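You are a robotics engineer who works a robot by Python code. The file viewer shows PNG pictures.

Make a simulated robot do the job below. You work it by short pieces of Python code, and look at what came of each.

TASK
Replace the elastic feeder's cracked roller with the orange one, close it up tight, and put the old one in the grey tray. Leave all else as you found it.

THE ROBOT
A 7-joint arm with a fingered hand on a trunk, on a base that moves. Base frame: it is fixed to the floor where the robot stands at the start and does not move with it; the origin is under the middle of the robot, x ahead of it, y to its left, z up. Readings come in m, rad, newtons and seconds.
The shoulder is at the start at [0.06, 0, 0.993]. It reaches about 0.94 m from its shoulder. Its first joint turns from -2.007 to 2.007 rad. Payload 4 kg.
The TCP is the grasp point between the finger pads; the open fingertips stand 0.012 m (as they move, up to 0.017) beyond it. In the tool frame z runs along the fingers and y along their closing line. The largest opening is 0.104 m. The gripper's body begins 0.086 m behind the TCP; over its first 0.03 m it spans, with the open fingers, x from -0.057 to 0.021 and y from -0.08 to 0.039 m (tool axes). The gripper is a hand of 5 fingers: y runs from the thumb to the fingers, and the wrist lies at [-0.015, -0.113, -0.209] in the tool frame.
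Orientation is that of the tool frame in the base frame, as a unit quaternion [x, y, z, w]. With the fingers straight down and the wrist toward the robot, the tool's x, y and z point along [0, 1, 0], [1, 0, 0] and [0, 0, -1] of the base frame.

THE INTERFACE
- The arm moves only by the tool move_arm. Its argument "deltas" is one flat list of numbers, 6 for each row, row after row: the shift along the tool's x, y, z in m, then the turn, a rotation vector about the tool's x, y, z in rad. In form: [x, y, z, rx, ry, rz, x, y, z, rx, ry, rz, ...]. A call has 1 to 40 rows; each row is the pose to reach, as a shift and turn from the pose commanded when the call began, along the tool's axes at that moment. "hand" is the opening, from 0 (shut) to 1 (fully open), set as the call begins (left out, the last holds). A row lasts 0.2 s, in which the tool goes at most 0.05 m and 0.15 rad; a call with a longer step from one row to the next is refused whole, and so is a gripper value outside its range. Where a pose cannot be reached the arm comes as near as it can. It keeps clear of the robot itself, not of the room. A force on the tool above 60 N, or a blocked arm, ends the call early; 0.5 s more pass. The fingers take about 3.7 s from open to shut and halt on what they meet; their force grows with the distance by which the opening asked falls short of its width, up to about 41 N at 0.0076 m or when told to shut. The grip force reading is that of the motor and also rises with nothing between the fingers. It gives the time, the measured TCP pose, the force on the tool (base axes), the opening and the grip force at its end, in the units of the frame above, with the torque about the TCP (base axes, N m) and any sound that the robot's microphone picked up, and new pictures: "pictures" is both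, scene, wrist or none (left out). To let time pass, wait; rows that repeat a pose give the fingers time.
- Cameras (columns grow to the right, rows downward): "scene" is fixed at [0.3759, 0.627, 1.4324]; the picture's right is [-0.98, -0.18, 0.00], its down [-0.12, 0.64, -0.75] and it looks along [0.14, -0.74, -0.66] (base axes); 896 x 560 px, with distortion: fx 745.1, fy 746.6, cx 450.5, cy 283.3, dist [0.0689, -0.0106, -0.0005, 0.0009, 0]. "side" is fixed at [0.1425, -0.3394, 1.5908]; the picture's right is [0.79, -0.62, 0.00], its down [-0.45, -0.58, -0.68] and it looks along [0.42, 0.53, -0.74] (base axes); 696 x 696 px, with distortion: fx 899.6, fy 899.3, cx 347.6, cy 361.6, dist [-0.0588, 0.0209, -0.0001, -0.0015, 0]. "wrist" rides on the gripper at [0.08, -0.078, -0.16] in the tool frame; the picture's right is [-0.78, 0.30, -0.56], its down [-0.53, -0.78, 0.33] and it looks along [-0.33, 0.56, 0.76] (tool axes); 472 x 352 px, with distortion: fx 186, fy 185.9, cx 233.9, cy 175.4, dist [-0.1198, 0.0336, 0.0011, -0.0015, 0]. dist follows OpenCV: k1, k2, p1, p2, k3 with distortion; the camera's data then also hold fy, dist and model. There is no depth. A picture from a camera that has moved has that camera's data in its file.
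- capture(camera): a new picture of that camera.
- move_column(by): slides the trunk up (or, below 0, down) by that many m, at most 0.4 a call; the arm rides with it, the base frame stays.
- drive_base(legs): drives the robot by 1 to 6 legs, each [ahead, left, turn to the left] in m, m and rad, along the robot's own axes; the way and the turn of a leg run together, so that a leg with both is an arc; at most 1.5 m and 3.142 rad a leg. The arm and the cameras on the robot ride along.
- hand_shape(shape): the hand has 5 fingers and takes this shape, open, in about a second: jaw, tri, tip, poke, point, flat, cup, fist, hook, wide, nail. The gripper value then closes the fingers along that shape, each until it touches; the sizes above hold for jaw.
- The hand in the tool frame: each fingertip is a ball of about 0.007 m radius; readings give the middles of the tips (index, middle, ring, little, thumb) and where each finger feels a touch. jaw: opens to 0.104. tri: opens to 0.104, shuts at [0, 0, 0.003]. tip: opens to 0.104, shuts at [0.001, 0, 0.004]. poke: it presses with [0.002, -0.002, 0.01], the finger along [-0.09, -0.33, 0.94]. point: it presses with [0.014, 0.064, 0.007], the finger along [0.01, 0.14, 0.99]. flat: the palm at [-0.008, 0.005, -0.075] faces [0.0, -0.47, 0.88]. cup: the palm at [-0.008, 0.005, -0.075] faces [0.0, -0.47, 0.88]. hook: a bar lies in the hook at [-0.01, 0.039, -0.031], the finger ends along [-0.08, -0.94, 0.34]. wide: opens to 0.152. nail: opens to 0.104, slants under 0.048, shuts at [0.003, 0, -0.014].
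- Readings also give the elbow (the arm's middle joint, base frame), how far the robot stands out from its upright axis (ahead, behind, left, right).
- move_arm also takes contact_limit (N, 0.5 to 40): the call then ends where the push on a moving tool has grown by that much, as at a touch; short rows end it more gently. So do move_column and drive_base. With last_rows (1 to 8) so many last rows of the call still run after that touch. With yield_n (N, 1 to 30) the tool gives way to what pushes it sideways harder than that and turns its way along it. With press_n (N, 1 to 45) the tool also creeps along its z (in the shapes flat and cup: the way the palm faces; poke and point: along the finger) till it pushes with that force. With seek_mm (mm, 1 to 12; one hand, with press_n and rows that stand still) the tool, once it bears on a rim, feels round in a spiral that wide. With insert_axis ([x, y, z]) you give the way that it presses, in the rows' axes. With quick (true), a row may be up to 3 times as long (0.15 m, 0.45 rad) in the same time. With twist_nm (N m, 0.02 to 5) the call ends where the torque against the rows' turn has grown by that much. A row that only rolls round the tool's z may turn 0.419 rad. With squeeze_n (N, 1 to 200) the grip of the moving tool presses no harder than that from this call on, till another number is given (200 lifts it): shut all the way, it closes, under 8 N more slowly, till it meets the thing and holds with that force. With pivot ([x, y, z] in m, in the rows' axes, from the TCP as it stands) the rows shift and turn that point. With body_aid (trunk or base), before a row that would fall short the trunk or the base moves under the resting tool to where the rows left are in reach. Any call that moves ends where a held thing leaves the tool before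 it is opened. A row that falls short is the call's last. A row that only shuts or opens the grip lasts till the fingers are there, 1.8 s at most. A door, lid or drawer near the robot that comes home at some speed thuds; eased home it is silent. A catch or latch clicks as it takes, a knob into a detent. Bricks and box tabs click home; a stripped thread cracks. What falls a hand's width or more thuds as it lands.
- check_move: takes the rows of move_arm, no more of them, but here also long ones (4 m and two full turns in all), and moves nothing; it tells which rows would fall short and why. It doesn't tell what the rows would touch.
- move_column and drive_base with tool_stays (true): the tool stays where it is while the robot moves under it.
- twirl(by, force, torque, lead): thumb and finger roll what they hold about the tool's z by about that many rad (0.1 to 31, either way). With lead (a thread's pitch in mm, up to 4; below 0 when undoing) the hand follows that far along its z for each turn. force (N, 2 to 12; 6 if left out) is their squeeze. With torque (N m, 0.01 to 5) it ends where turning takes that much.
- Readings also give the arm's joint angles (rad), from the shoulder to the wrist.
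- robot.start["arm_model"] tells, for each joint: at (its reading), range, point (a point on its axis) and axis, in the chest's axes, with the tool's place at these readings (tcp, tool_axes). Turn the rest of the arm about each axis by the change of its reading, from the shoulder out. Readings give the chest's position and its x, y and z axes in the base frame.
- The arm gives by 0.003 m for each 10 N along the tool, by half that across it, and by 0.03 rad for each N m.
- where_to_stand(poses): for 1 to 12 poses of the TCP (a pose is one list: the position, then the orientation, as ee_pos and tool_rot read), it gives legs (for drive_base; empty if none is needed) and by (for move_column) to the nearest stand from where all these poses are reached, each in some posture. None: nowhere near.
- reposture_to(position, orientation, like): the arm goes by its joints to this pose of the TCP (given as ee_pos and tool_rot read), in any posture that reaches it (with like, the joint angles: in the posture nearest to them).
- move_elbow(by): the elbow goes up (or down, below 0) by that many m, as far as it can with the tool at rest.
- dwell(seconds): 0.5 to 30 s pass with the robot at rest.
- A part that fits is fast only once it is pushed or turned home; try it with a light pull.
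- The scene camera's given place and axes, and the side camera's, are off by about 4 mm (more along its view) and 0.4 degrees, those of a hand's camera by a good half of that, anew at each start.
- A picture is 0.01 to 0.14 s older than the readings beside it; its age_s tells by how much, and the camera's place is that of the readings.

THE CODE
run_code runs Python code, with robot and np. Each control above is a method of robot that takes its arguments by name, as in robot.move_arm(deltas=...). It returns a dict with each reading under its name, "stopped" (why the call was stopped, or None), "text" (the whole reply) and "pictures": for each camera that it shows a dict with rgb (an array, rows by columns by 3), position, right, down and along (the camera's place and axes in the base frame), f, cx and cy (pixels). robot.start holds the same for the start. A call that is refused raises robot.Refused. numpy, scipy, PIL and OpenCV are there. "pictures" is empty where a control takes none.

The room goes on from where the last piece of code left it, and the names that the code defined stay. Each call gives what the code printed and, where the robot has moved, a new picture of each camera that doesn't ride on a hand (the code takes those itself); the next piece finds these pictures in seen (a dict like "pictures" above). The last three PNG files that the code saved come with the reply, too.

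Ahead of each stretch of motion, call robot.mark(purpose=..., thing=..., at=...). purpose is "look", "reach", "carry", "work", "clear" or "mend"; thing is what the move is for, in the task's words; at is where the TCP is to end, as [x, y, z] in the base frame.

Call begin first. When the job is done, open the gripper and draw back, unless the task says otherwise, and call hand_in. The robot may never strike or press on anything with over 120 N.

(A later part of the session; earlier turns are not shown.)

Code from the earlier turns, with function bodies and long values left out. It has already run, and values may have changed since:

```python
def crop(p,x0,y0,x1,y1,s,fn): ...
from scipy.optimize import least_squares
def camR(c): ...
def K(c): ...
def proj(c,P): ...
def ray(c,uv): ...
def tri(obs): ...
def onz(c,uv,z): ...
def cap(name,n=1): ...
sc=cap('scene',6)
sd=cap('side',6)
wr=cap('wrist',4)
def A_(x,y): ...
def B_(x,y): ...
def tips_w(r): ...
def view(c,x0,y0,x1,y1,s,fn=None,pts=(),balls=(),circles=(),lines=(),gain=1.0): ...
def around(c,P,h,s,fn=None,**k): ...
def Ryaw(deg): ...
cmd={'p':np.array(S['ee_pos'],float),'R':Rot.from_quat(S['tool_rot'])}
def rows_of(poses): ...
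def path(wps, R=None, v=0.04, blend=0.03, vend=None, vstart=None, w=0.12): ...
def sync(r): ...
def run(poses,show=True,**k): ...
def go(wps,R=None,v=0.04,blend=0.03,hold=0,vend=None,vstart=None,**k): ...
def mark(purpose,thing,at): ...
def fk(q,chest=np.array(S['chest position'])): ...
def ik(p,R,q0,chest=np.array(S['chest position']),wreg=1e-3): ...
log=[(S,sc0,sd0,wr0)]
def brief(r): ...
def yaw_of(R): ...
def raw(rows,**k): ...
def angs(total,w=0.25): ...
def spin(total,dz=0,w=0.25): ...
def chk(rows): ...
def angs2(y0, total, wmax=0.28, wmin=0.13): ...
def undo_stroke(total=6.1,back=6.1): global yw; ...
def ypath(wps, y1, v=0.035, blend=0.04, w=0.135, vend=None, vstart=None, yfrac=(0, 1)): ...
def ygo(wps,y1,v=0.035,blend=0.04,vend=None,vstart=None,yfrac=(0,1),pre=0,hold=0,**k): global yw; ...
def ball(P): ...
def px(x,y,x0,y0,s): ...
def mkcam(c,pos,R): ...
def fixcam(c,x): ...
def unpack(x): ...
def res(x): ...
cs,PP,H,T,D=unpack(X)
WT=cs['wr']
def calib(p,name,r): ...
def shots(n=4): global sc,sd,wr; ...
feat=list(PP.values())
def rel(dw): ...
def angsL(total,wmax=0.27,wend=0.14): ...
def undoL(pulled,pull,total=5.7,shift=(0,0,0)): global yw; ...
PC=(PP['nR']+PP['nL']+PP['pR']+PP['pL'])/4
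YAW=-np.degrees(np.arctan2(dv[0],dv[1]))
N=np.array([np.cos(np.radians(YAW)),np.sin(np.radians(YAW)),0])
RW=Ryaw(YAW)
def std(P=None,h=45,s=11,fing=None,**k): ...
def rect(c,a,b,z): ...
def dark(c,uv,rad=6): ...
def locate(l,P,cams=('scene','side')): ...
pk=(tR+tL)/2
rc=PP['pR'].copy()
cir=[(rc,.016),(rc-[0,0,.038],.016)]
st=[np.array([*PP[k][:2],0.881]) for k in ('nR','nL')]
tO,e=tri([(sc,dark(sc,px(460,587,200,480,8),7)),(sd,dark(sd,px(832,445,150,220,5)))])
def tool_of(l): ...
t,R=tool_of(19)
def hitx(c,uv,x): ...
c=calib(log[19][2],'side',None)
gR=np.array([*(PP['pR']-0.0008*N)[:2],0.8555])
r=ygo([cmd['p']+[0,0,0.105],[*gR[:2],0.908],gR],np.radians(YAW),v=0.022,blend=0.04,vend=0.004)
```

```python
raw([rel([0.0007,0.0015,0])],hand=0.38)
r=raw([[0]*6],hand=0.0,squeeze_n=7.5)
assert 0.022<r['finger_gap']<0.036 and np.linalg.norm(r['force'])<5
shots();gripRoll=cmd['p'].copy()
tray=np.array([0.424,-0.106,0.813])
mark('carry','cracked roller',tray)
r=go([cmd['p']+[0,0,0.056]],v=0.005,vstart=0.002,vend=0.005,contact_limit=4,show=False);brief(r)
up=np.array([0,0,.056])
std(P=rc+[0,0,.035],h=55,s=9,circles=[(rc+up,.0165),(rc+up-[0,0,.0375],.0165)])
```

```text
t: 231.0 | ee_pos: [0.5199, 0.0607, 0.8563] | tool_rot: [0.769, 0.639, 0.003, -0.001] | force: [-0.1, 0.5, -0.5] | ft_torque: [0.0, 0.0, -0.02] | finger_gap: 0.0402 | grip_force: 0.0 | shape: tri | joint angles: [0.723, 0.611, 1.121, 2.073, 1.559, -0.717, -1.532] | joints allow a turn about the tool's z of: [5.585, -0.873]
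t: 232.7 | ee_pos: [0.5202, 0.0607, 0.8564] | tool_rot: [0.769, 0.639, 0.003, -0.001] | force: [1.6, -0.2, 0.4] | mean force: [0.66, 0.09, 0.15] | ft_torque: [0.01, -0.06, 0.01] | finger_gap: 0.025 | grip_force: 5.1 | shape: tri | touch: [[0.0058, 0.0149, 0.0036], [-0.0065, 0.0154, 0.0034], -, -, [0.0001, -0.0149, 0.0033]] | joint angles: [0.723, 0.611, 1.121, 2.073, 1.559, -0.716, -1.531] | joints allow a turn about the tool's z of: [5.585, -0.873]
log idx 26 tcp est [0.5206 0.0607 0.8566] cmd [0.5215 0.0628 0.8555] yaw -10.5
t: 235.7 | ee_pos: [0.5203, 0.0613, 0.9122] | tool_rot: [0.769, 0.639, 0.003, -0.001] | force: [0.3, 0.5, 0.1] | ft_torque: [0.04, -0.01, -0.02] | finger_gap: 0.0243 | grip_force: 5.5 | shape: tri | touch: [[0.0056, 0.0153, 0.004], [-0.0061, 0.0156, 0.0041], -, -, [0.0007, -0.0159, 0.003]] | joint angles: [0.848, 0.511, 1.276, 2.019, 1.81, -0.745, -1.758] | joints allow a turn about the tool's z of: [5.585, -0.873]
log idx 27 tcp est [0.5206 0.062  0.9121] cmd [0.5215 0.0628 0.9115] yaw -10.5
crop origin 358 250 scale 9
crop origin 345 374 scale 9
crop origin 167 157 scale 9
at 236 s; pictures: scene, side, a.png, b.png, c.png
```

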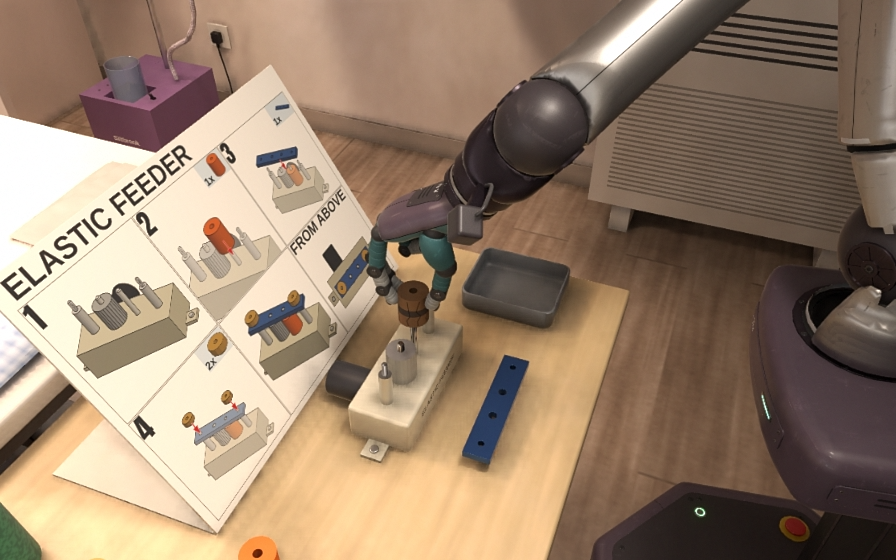

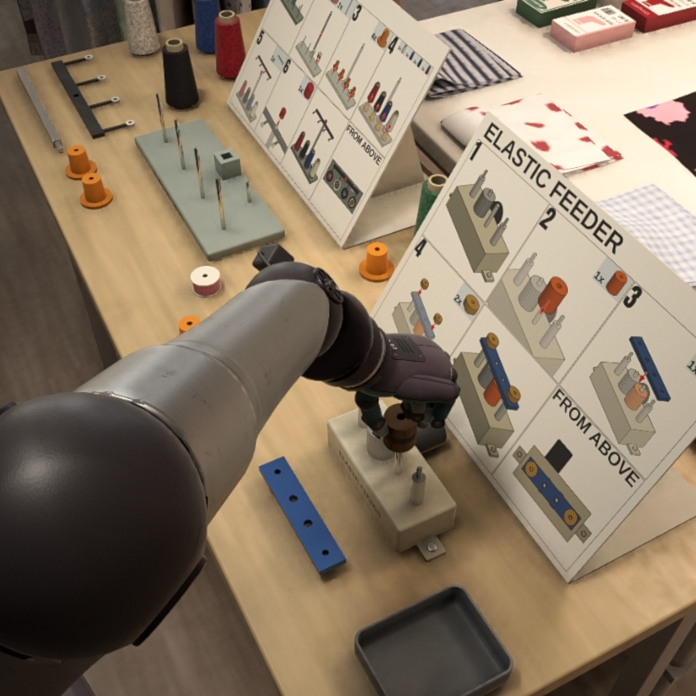

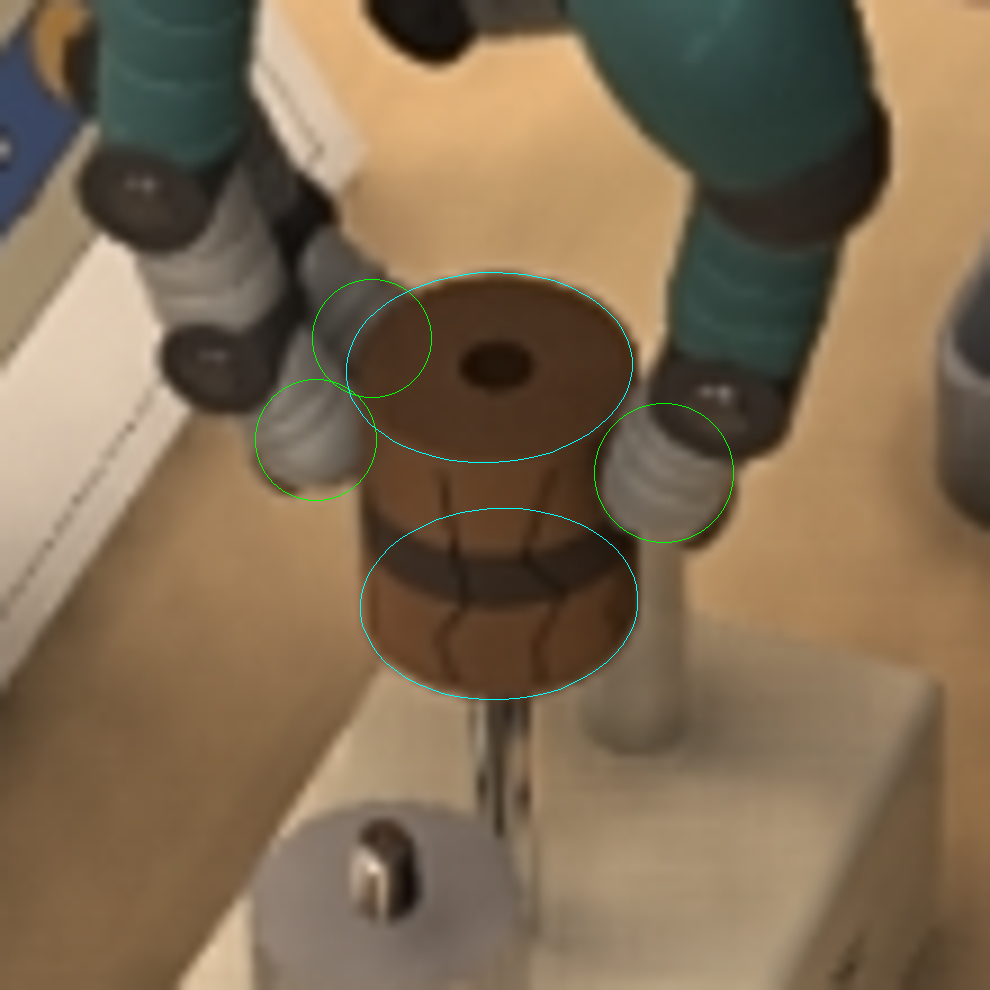

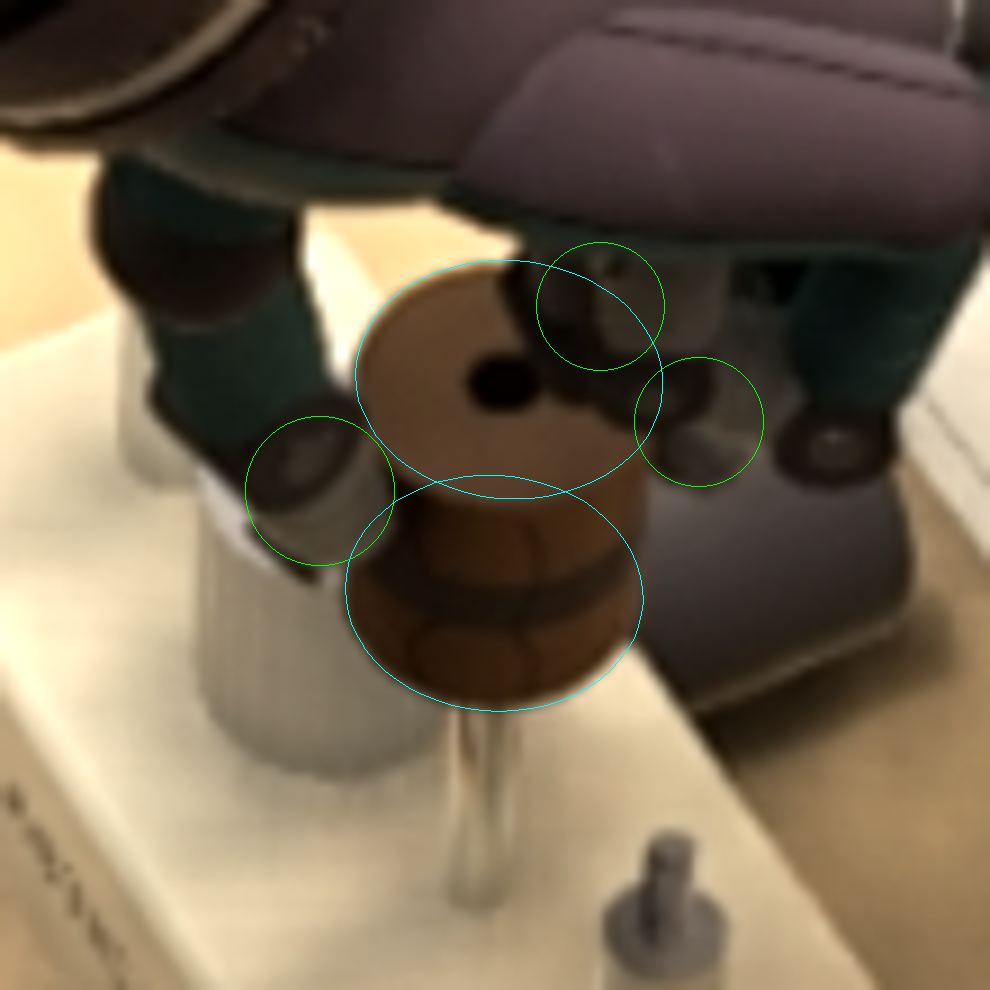

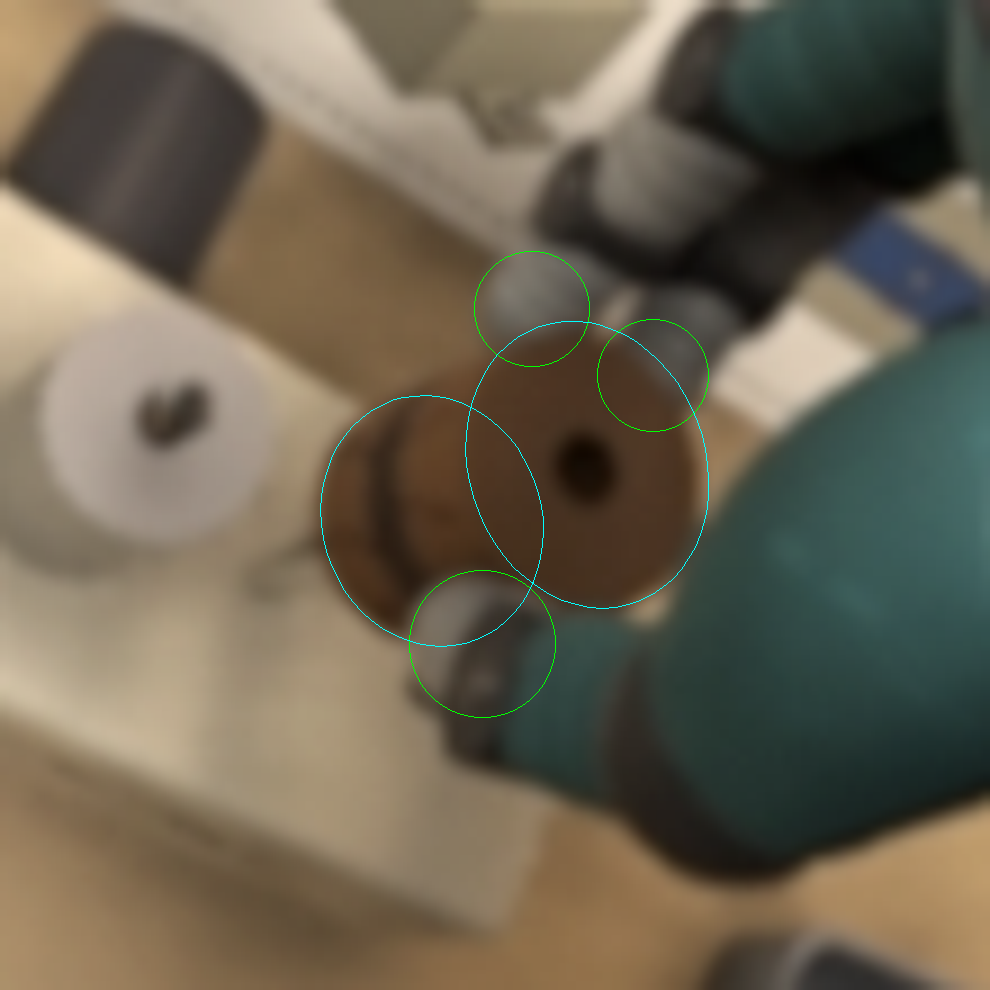

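```python
gO=np.array([*(tO-0.0008*N)[:2],tO[2]-0.0055])
seq=[[0.49,0.02,0.925],tray+[0,0,.07],tray,tray+[0,0,.07],[0.46,0.1,0.92],gO+[0,0,.06],gO,gO+[0,0,.11],gR+[0,0,.07],gR]
t=robot.check_move(deltas=rows_of([(p,RW) for p in seq]))['text'];print(t);assert t.startswith('every')
r=ygo([cmd['p']+[0,0,0.014]-0.03*N,[*tray[:2],0.905],tray+[0,0,0.011]],np.radians(-13),v=0.028,blend=0.05)
assert not r['stopped']
r=go([cmd['p']+[0,0,-0.016]],v=0.002,vstart=0.002,vend=0.001,contact_limit=1.8,show=False);brief(r)
std(h=70,s=7)
```

```text
every row is in reach
fingertips at the last pose, as now bent (base frame): [[0.54, 0.065, 0.852], [0.538, 0.048, 0.852], [0.51, 0.036, 0.921], [0.507, 0.025, 0.926], [0.5, 0.065, 0.853]]
13 rows; every row is in reach
t: 239.2 | ee_pos: [0.4201, -0.1073, 0.8241] | tool_rot: [0.782, 0.623, 0.001, 0.004] | force: [-1.0, 0.0, -0.2] | ft_torque: [0.02, -0.02, 0.01] | finger_gap: 0.0263 | grip_force: 4.9 | shape: tri | touch: [[0.0059, 0.0151, 0.0035], [-0.0066, 0.0161, 0.0045], -, -, [-0.0003, -0.0155, 0.0027]] | joint angles: [1.477, 0.634, 1.278, 2.363, 1.23, -0.478, -1.616] | joints allow a turn about the tool's z of: [6.109, -0.175]
t: 241.2 | ee_pos: [0.4228, -0.1051, 0.8147] | tool_rot: [0.782, 0.623, 0.001, 0.004] | force: [0.8, 0.7, -0.3] | ft_torque: [0.0, -0.02, 0.02] | finger_gap: 0.0266 | grip_force: 5.5 | shape: tri | touch: [[0.0059, 0.0148, 0.0044], [-0.0064, 0.0158, 0.0047], -, -, [0.0002, -0.0145, 0.0027]] | joint angles: [1.447, 0.677, 1.248, 2.361, 1.168, -0.508, -1.576] | joints allow a turn about the tool's z of: [6.109, -0.349] | stopped in row 7: the force on the tool changed by as much as was asked; the commanded pose now lies on the row's line, as far along as the tool got
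log idx 28 tcp est [ 0.4234 -0.1059  0.8151] cmd [ 0.4228 -0.1051  0.8147] yaw -13.0
crop origin 450 205 scale 7
crop origin 361 580 scale 7
crop origin 158 140 scale 7
at 241 s; pictures: scene, side, a.png, b.png, c.png
```

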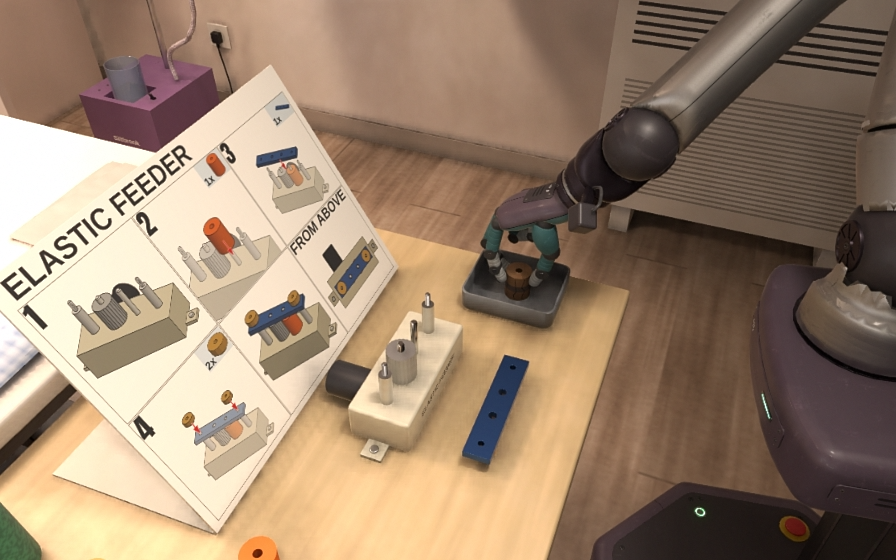

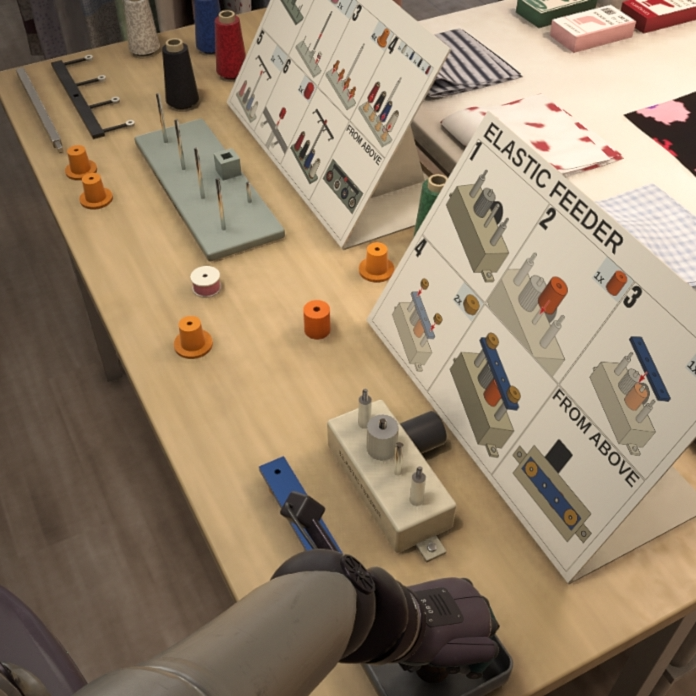

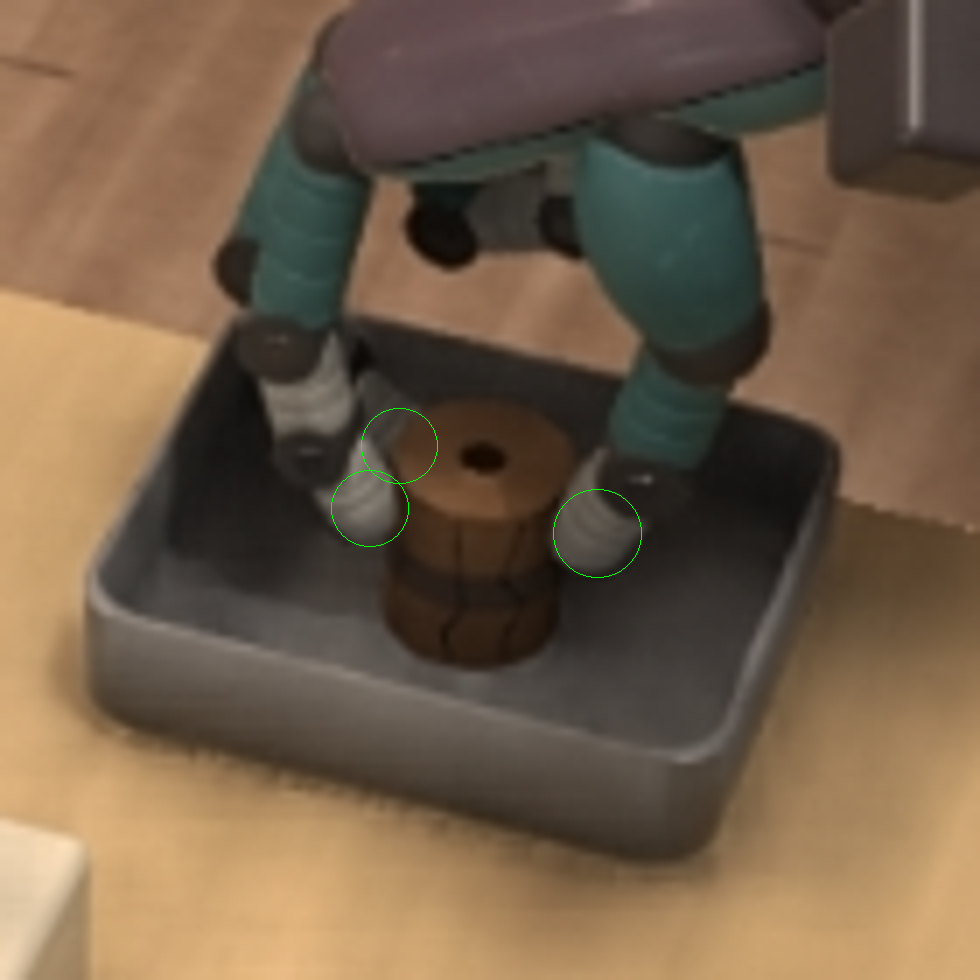

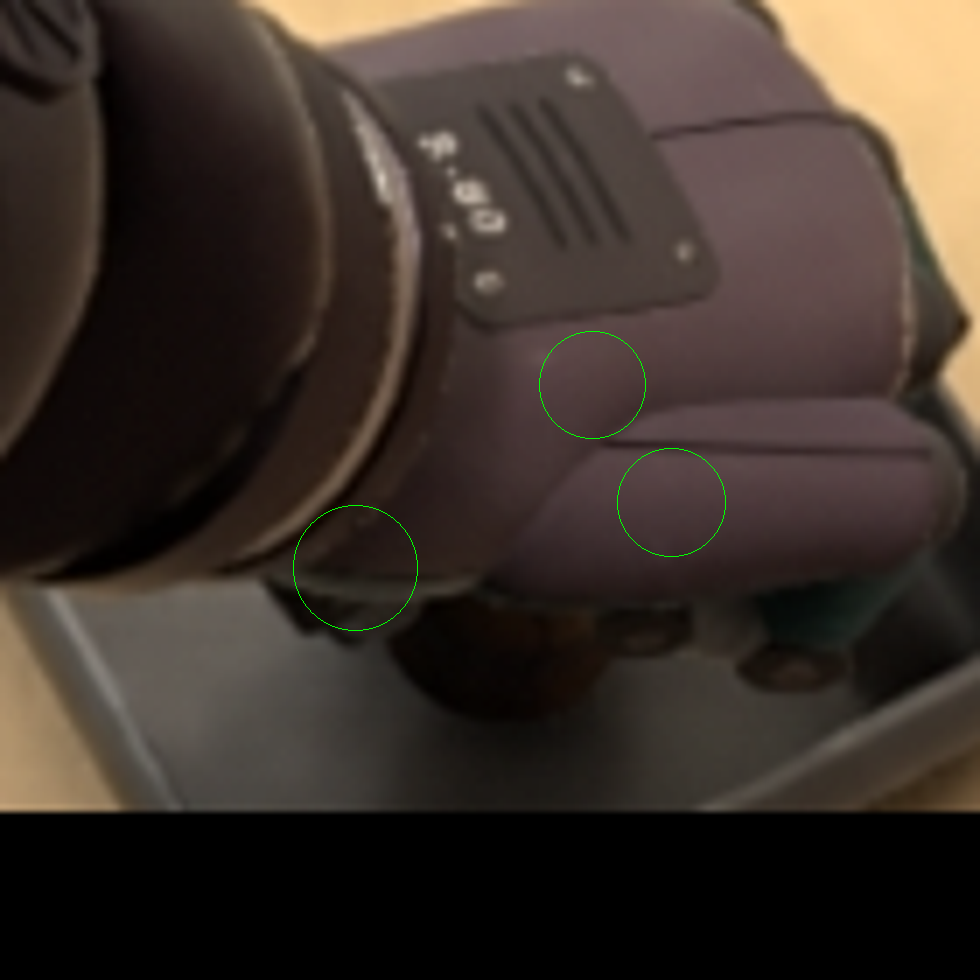

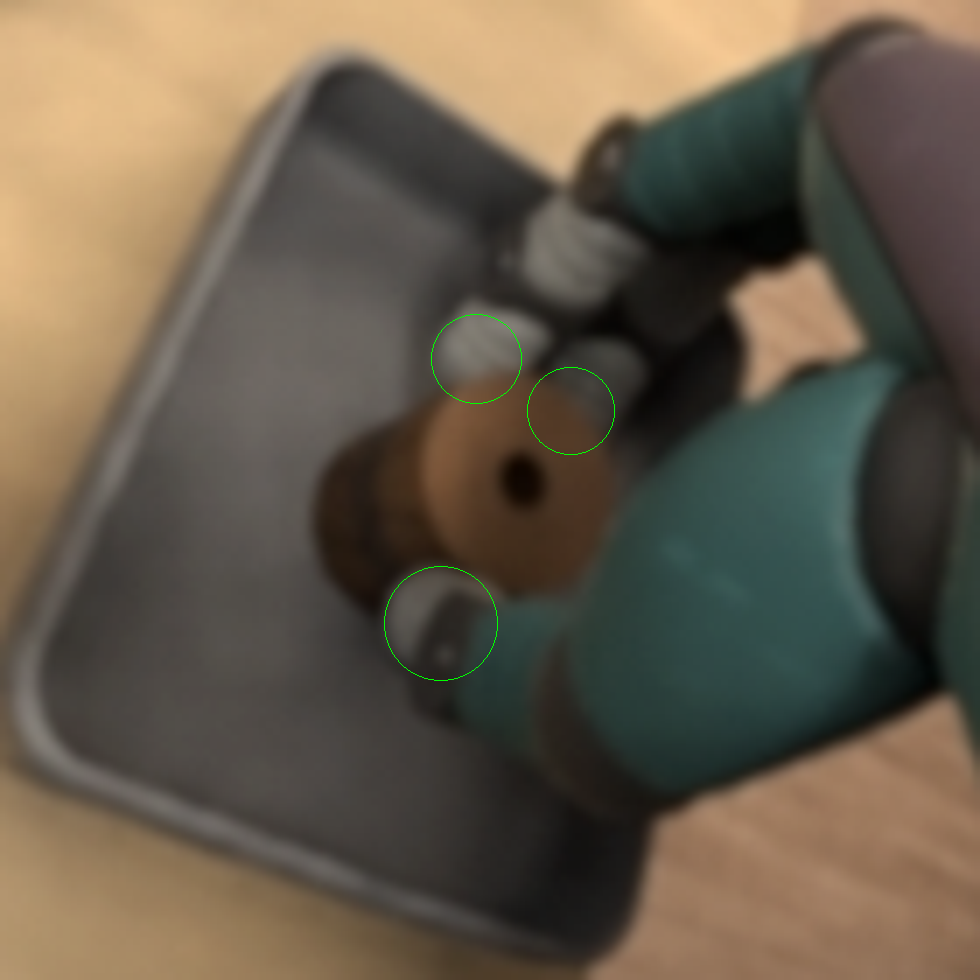

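```python
mark('clear','cracked roller',cmd['p'])
raw([[0]*6],hand=0.46)
mark('reach','orange roller',gO)
r=ygo([cmd['p']+[0,0,0.095],[0.48,0.14,0.925],gO+[0,0,0.085],gO],np.radians(YAW),v=0.036,blend=0.06,vend=0.004)
std(P=tO,h=55,s=9,circles=[(tO,.0162),(tO-[0,0,.0375],.0162)])
```

```text
t: 242.8 | ee_pos: [0.4228, -0.105, 0.8149] | tool_rot: [0.782, 0.623, 0.001, 0.003] | force: [0.1, -0.1, -1.3] | mean force: [-0.12, 0.17, -0.03] | ft_torque: [-0.04, -0.01, 0.01] | finger_gap: 0.0481 | grip_force: 0.1 | shape: tri | joint angles: [1.447, 0.675, 1.248, 2.361, 1.168, -0.506, -1.576] | joints allow a turn about the tool's z of: [6.109, -0.349]
20 rows; every row is in reach
t: 248.0 | ee_pos: [0.606, 0.3121, 0.8124] | tool_rot: [0.77, 0.637, 0.002, -0.001] | force: [0.3, 0.6, 0.0] | ft_torque: [0.0, -0.01, -0.01] | finger_gap: 0.0481 | grip_force: 0.2 | shape: tri | joint angles: [-0.115, 1.009, 0.878, 1.41, 1.588, -1.051, -1.461] | joints allow a turn about the tool's z of: [1.571, -1.047]
log idx 29 tcp est [0.6066 0.3123 0.8127] cmd [0.6043 0.3156 0.8113] yaw -10.5
crop origin 202 498 scale 9
crop origin 261 254 scale 9
crop origin 173 154 scale 9
at 248 s; pictures: scene, side, a.png, b.png, c.png
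```

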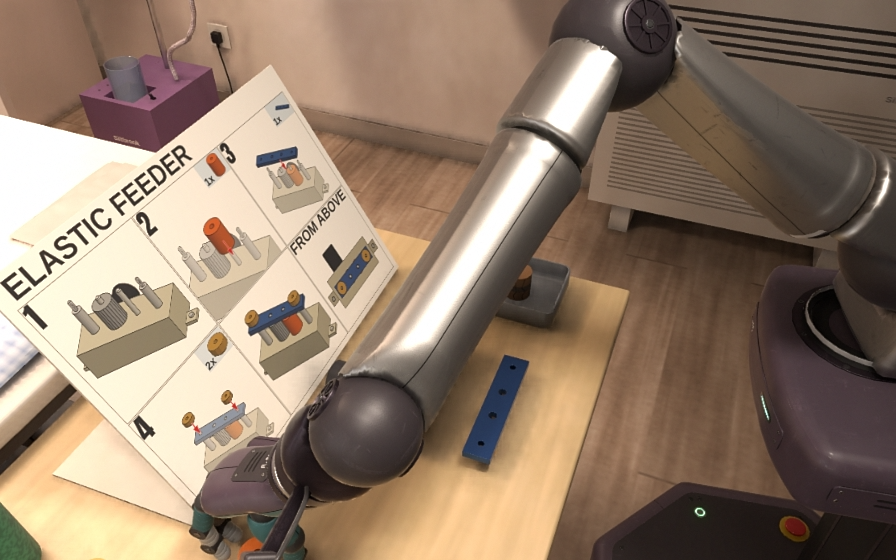

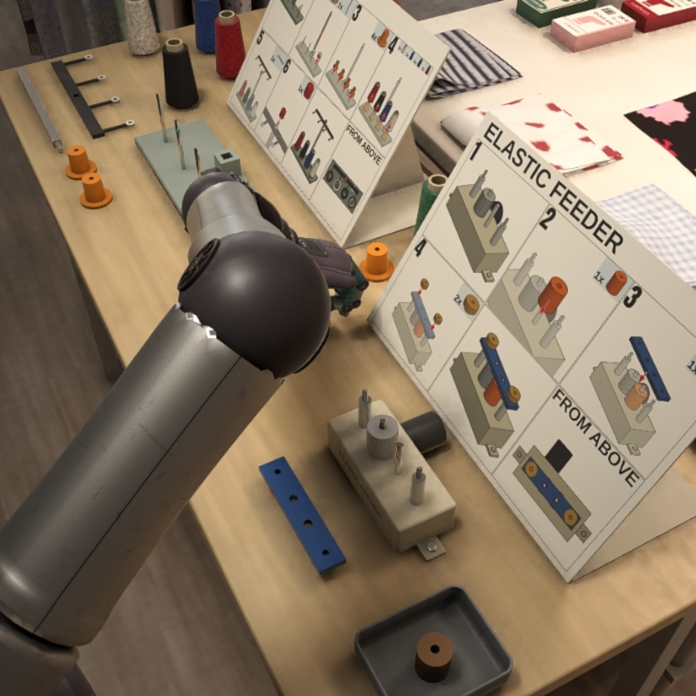

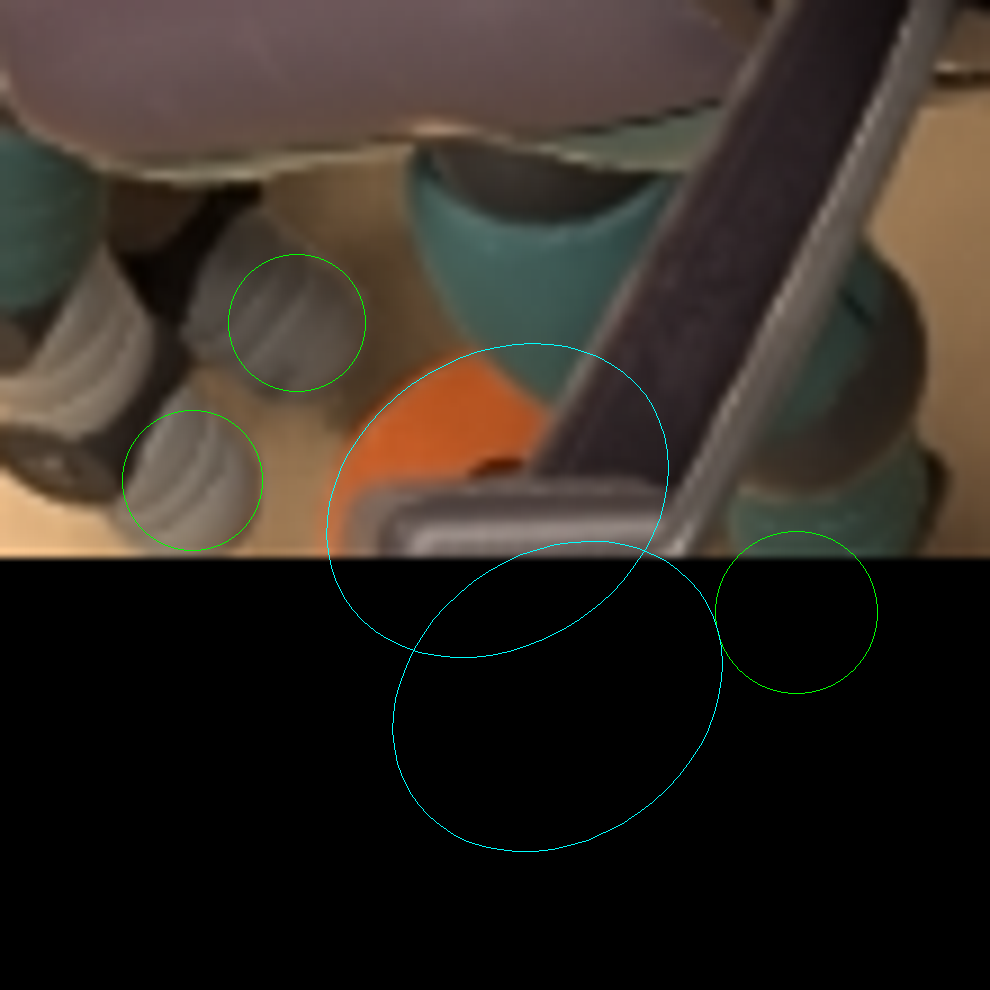

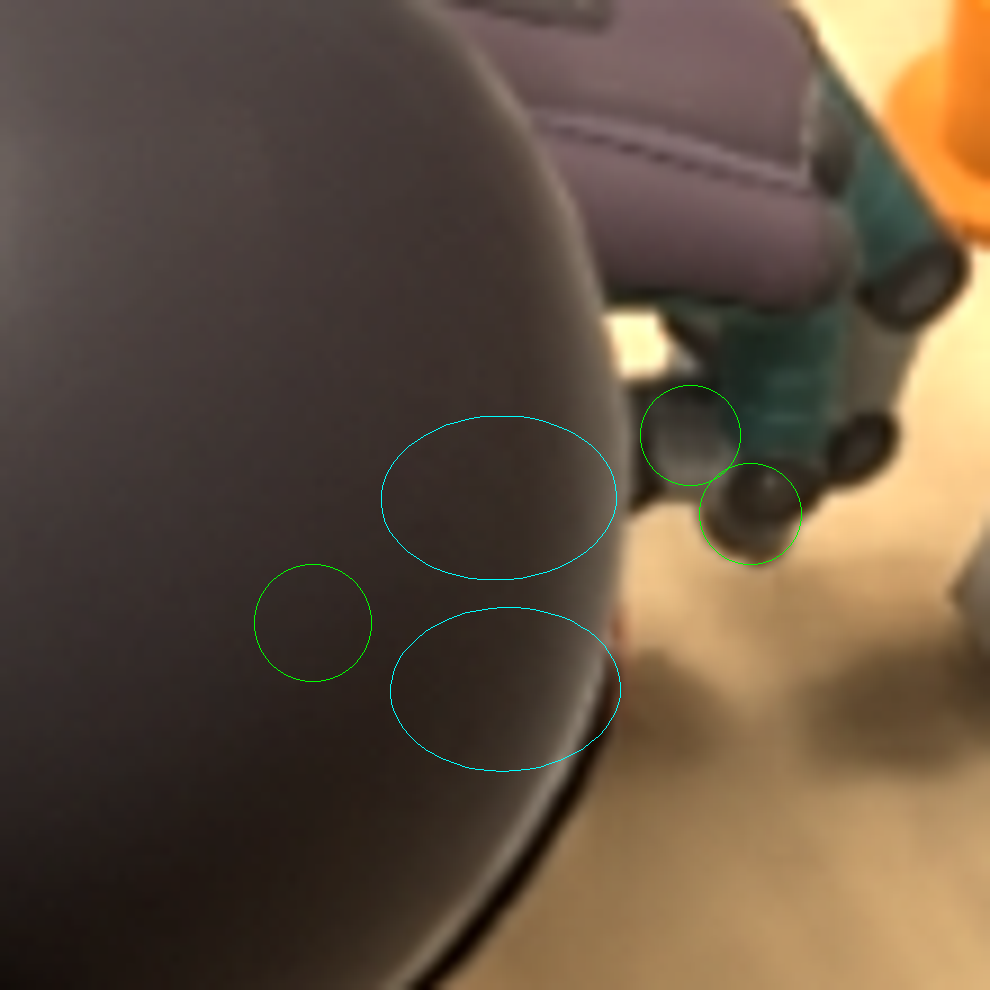

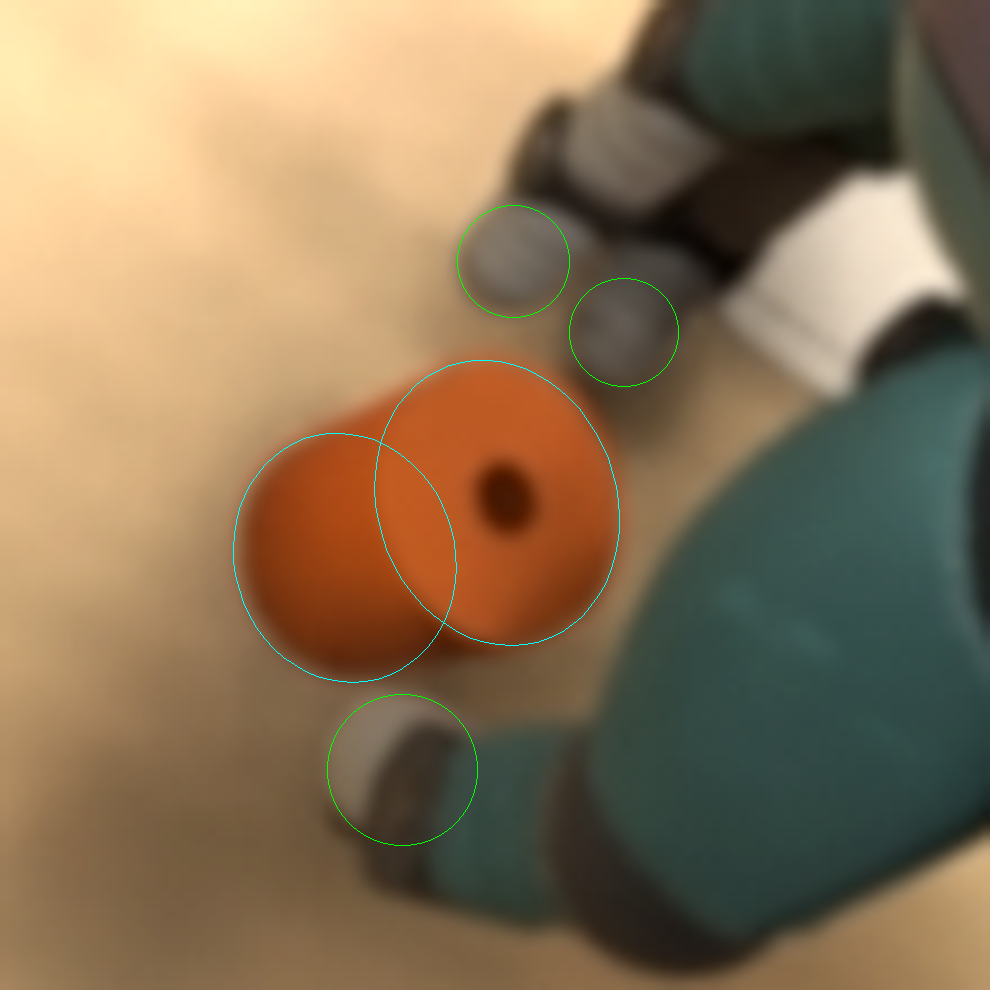

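```python
def intool(uv,z): return onz(WT,uv,z)
ref=intool(dark(log[27][3],px(586,468,167,157,9)),-0.0048);now=intool(dark(wr,px(506,497,173,154,9)),-0.0047);print(ref,now)
d=now-ref;d[2]=0.0003
raw([list(d)+[0,0,0]],hand=0.38)
w=cap('wrist',2);print('after',intool(dark(w,(231,208.6)),-0.005))
r=raw([[0]*6],hand=0.0,squeeze_n=7.5)
assert 0.022<r['finger_gap']<0.036 and np.linalg.norm(r['force'])<5
mark('carry','orange roller',gR)
r=ygo([cmd['p']+[-0.01,0,0.125],gripRoll+[0,0,0.085],gripRoll+[0,0,0.055]],np.radians(YAW),v=0.028,blend=0.06,vend=0.003)
std(P=rc+[0,0,.035],h=55,s=9,circles=[(rc+up,.0162),(rc+up-[0,0,.0375],.0162)],pts=[rc+up])
```

```text
[ 0.00013727  0.00012801 -0.0048    ] [ 0.00281068 -0.0020149  -0.0047    ]
t: 248.8 | ee_pos: [0.6047, 0.3141, 0.8138] | tool_rot: [0.77, 0.637, 0.002, -0.001] | force: [0.3, 0.5, -0.5] | ft_torque: [0.01, 0.0, 0.03] | finger_gap: 0.0392 | grip_force: 0.1 | shape: tri | joint angles: [-0.122, 1.009, 0.878, 1.407, 1.59, -1.054, -1.459] | joints allow a turn about the tool's z of: [1.571, -1.047]
after [ 0.00062661 -0.00041992 -0.005     ]
t: 250.5 | ee_pos: [0.6048, 0.3142, 0.8139] | tool_rot: [0.77, 0.637, 0.002, -0.001] | force: [0.5, -0.8, -0.8] | mean force: [0.22, 0.17, 0.09] | ft_torque: [0.04, -0.04, -0.03] | finger_gap: 0.0257 | grip_force: 7.0 | shape: tri | touch: [[0.0068, 0.0146, 0.0038], [-0.0076, 0.0152, 0.0032], -, -, [-0.0012, -0.0147, 0.0027]] | joint angles: [-0.122, 1.009, 0.878, 1.407, 1.59, -1.054, -1.457] | joints allow a turn about the tool's z of: [1.571, -1.047]
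17 rows; every row is in reach
t: 254.4 | ee_pos: [0.5221, 0.0592, 0.91] | tool_rot: [0.77, 0.638, 0.0, -0.004] | force: [0.5, -0.2, -0.4] | ft_torque: [0.01, -0.04, 0.0] | finger_gap: 0.0257 | grip_force: 6.8 | shape: tri | touch: [[0.0075, 0.0136, 0.0046], [-0.0078, 0.0152, 0.0033], -, -, [-0.0022, -0.015, 0.002]] | joint angles: [0.806, 0.468, 1.201, 2.016, 1.864, -0.696, -1.785] | joints allow a turn about the tool's z of: [5.585, -0.873]
log idx 30 tcp est [0.5216 0.06   0.91  ] cmd [0.5215 0.0628 0.9105] yaw -10.5
crop origin 358 250 scale 9
crop origin 345 374 scale 9
crop origin 166 156 scale 9
at 254 s; pictures: scene, side, a.png, b.png, c.png
```

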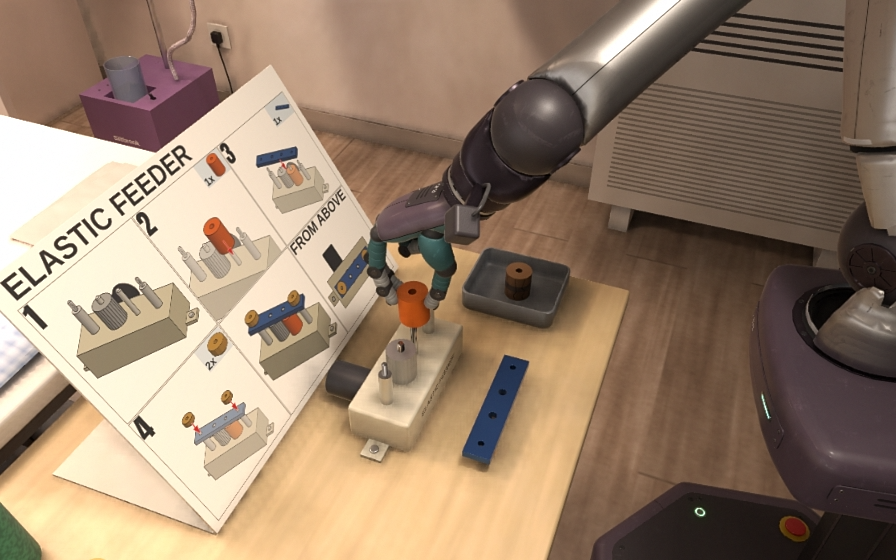

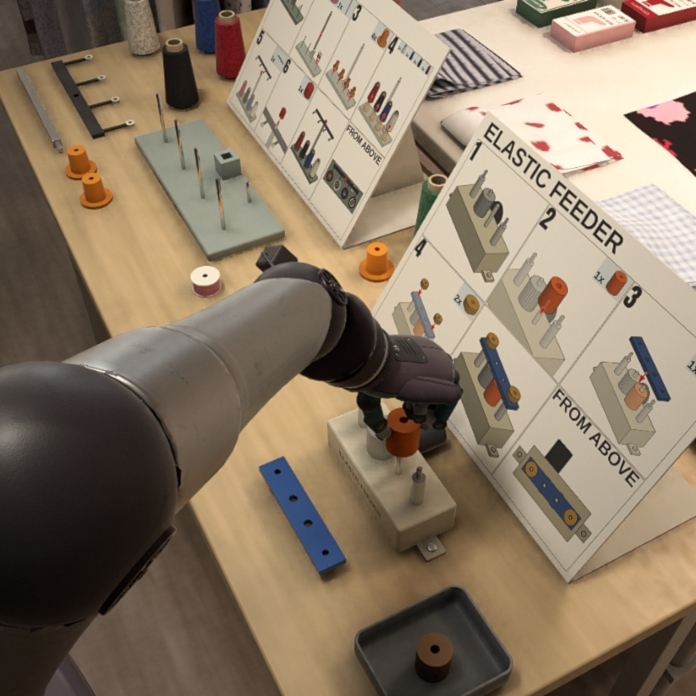

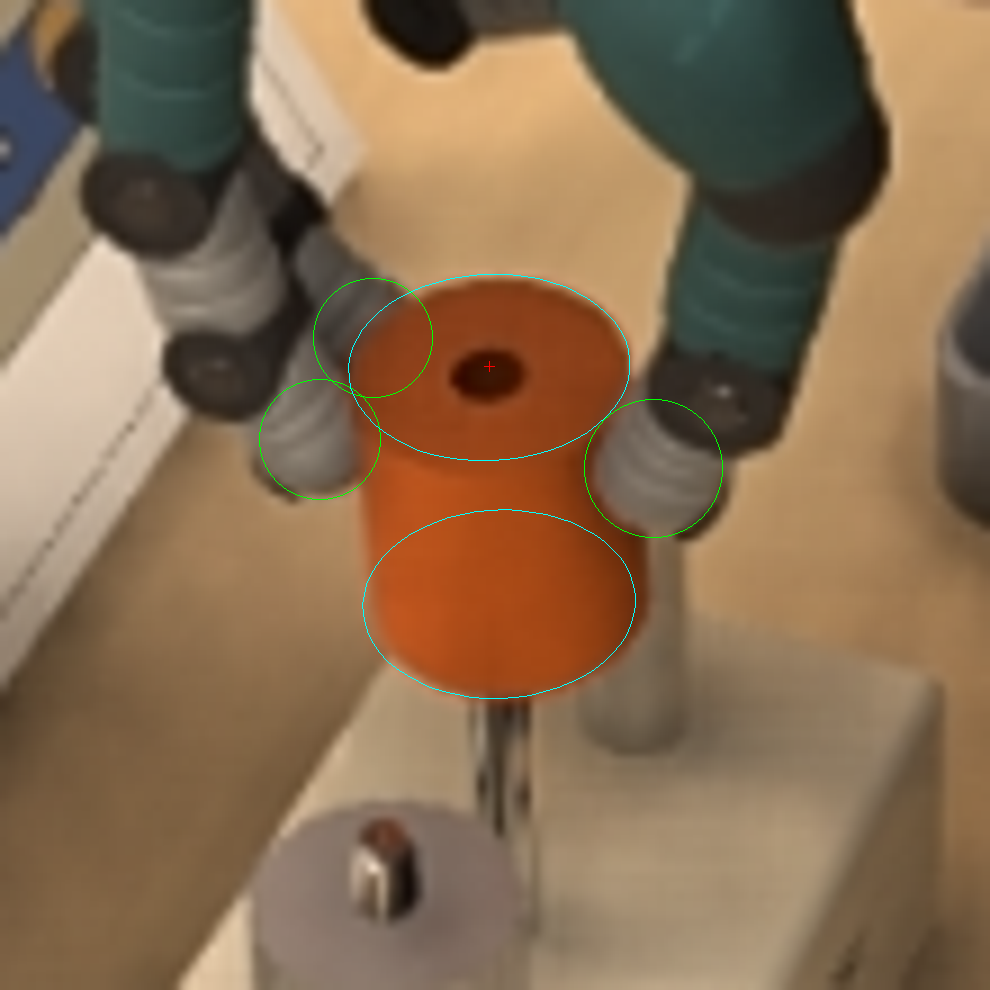

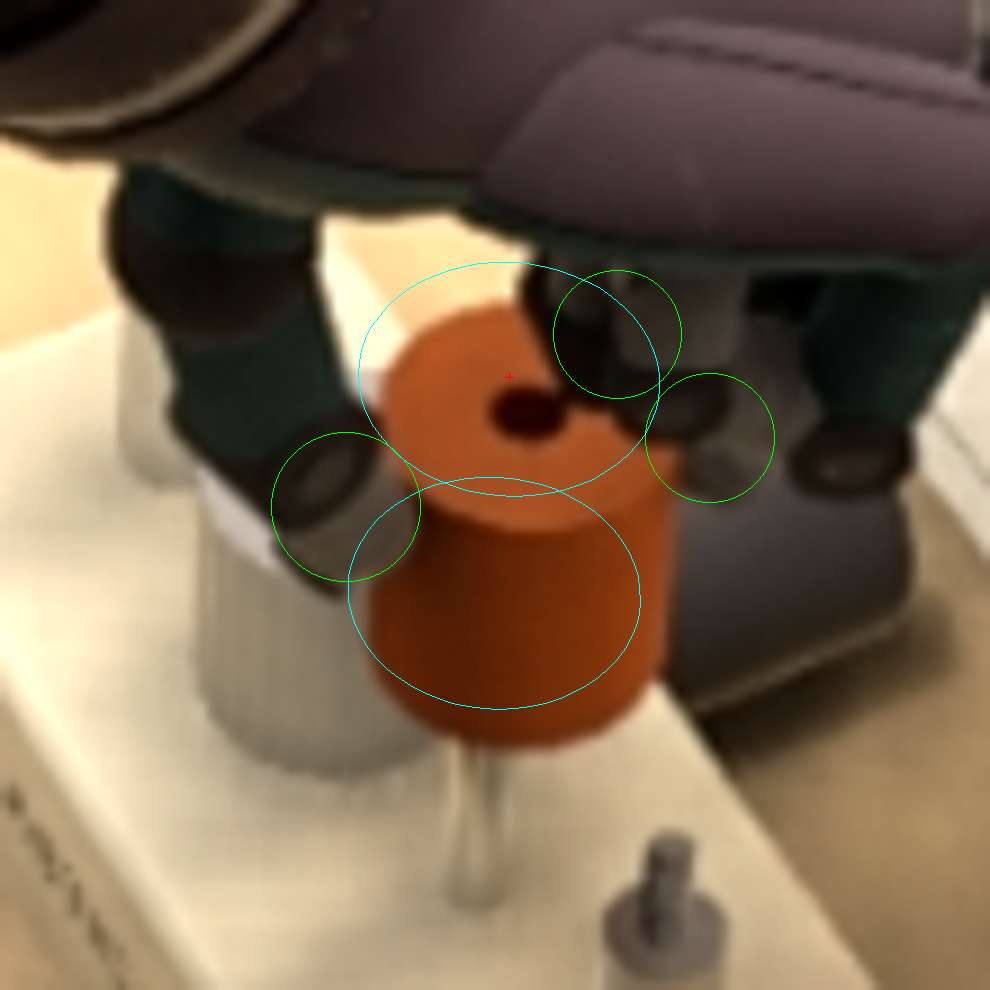

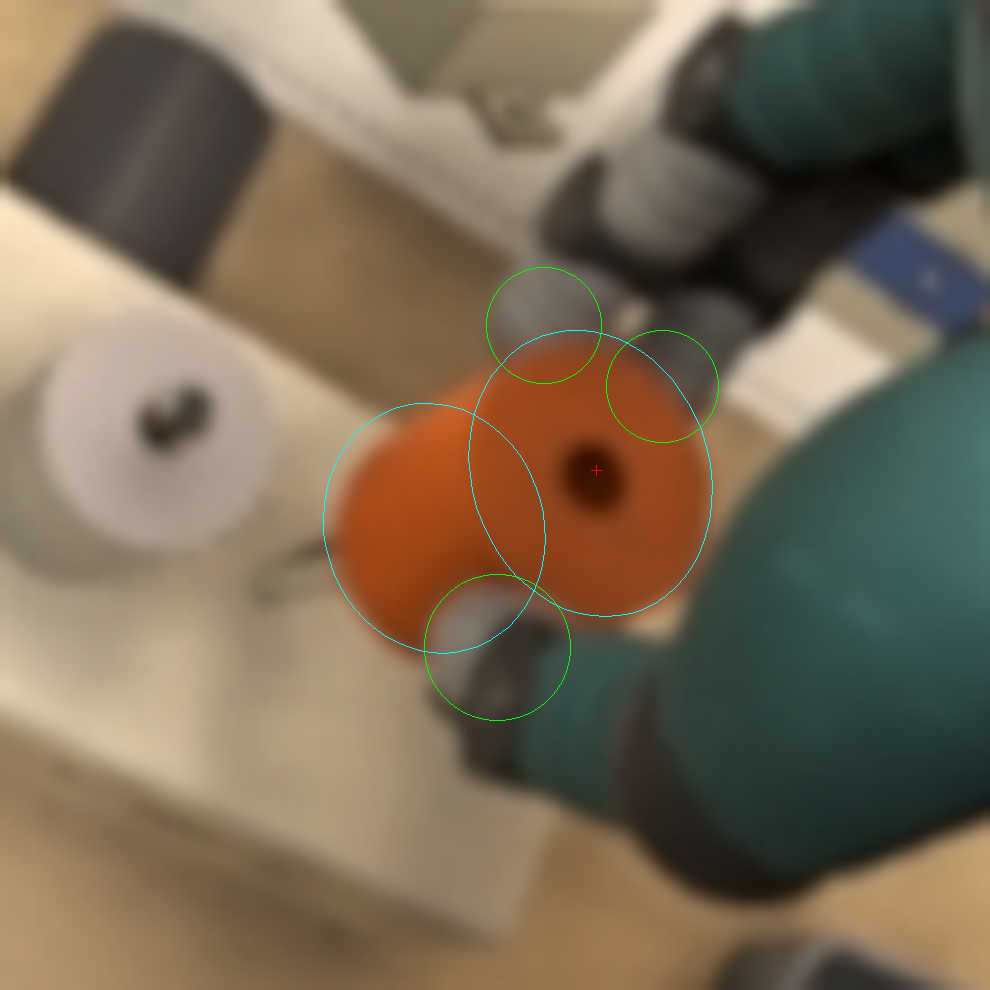

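```python
from scipy.ndimage import map_coordinates
from scipy.spatial import ConvexHull
def cyl_outline(c,top,bot,rad):
    ax=(top-bot)/np.linalg.norm(top-bot);e1=np.cross(ax,[0,1,0]);e1/=np.linalg.norm(e1);e2=np.cross(ax,e1)
    th=np.linspace(0,2*np.pi,48,endpoint=False);ring=rad*(np.outer(np.cos(th),e1)+np.outer(np.sin(th),e2))
    return proj(c,top+ring),proj(c,bot+ring)
def edge_pts(c,top,bot,rad):
    a,b=cyl_outline(c,top,bot,rad);al=np.r_[a,b];hv=ConvexHull(al).vertices;cb=b.mean(0);out=[]
    img=c['rgb'].astype(float);g=0.45*img[...,1]+0.55*img[...,2]
    for i in hv:
        if i<48: continue
        p=al[i];t=b[(i-48+1)%48]-b[(i-48-1)%48];n=np.array([t[1],-t[0]]);n/=np.linalg.norm(n)
        if n@(p-cb)<0:n=-n
        s=np.arange(-3,3.01,.1);v=map_coordinates(g,[p[1]+s*n[1],p[0]+s*n[0]],order=1)
        if v[-8:].mean()-v[:8].mean()<20: continue
        mid=(v[-8:].mean()+v[:8].mean())/2;k=np.argmax(v>mid);out.append(p+s[k]*n)
    return np.array(out)
def fit_roller(guess,h=0.0375):
    top,e=tri([(sc,dark(sc,proj(sc,guess)[0],7)),(sd,sduv),(wr,dark(wr,proj(wr,guess)[0],7))][:2])
    bot=top-[0,0,h]
    for it in range(2):
        E=[(c,edge_pts(c,top,bot,.0162)) for c in (sc,sd)]
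        def f(x):
            b_=top+[x[0],x[1],-h];o=[]
            for c,P in E:
                a,b=cyl_outline(c,top,b_,x[2]);al=np.r_[a,b];eq=ConvexHull(al).equations
                o+=list((P@eq[:,:2].T+eq[:,2]).max(1))
            return np.array(o)
        s=least_squares(f,[0,0,.0162],x_scale=1e-3,loss='soft_l1',f_scale=.3);bot=top+[s.x[0],s.x[1],-h]
    print('top',top.round(4),e,'bot',bot.round(4),'r',s.x[2].round(4),[len(p) for c,p in E],np.std(s.fun).round(2))
    return top,bot
sduv=px(529,413,345,374,9)
top,bot=fit_roller(rc+up)
print('axle',PP['pR'])
c1=calib(log[28][1],'scene',None);c2=calib(log[29][2],'side',None)
ax=[[*PP['pR'][:2],0.872],[*PP['pR'][:2],0.823]]
around(c1,PP['pR']-[0,0,.01],25,18,'a.png',lines=[ax],circles=[(PP['pR'],.0035)])
around(c2,PP['pR']-[0,0,.02],25,18,'b.png',lines=[ax],circles=[(PP['pR'],.0035)],gain=1.3)
```

```text
top [0.5225 0.0585 0.9131] [array([0.17, 0.1 ]), array([ 0.17, -0.13])] bot [0.5208 0.0569 0.8756] r 0.016 [22, 22] 0.16
axle [0.52154796 0.06117463 0.87225162]
crop origin 389 303 scale 18
crop origin 373 431 scale 18
at 254 s; pictures: a.png, b.png
```

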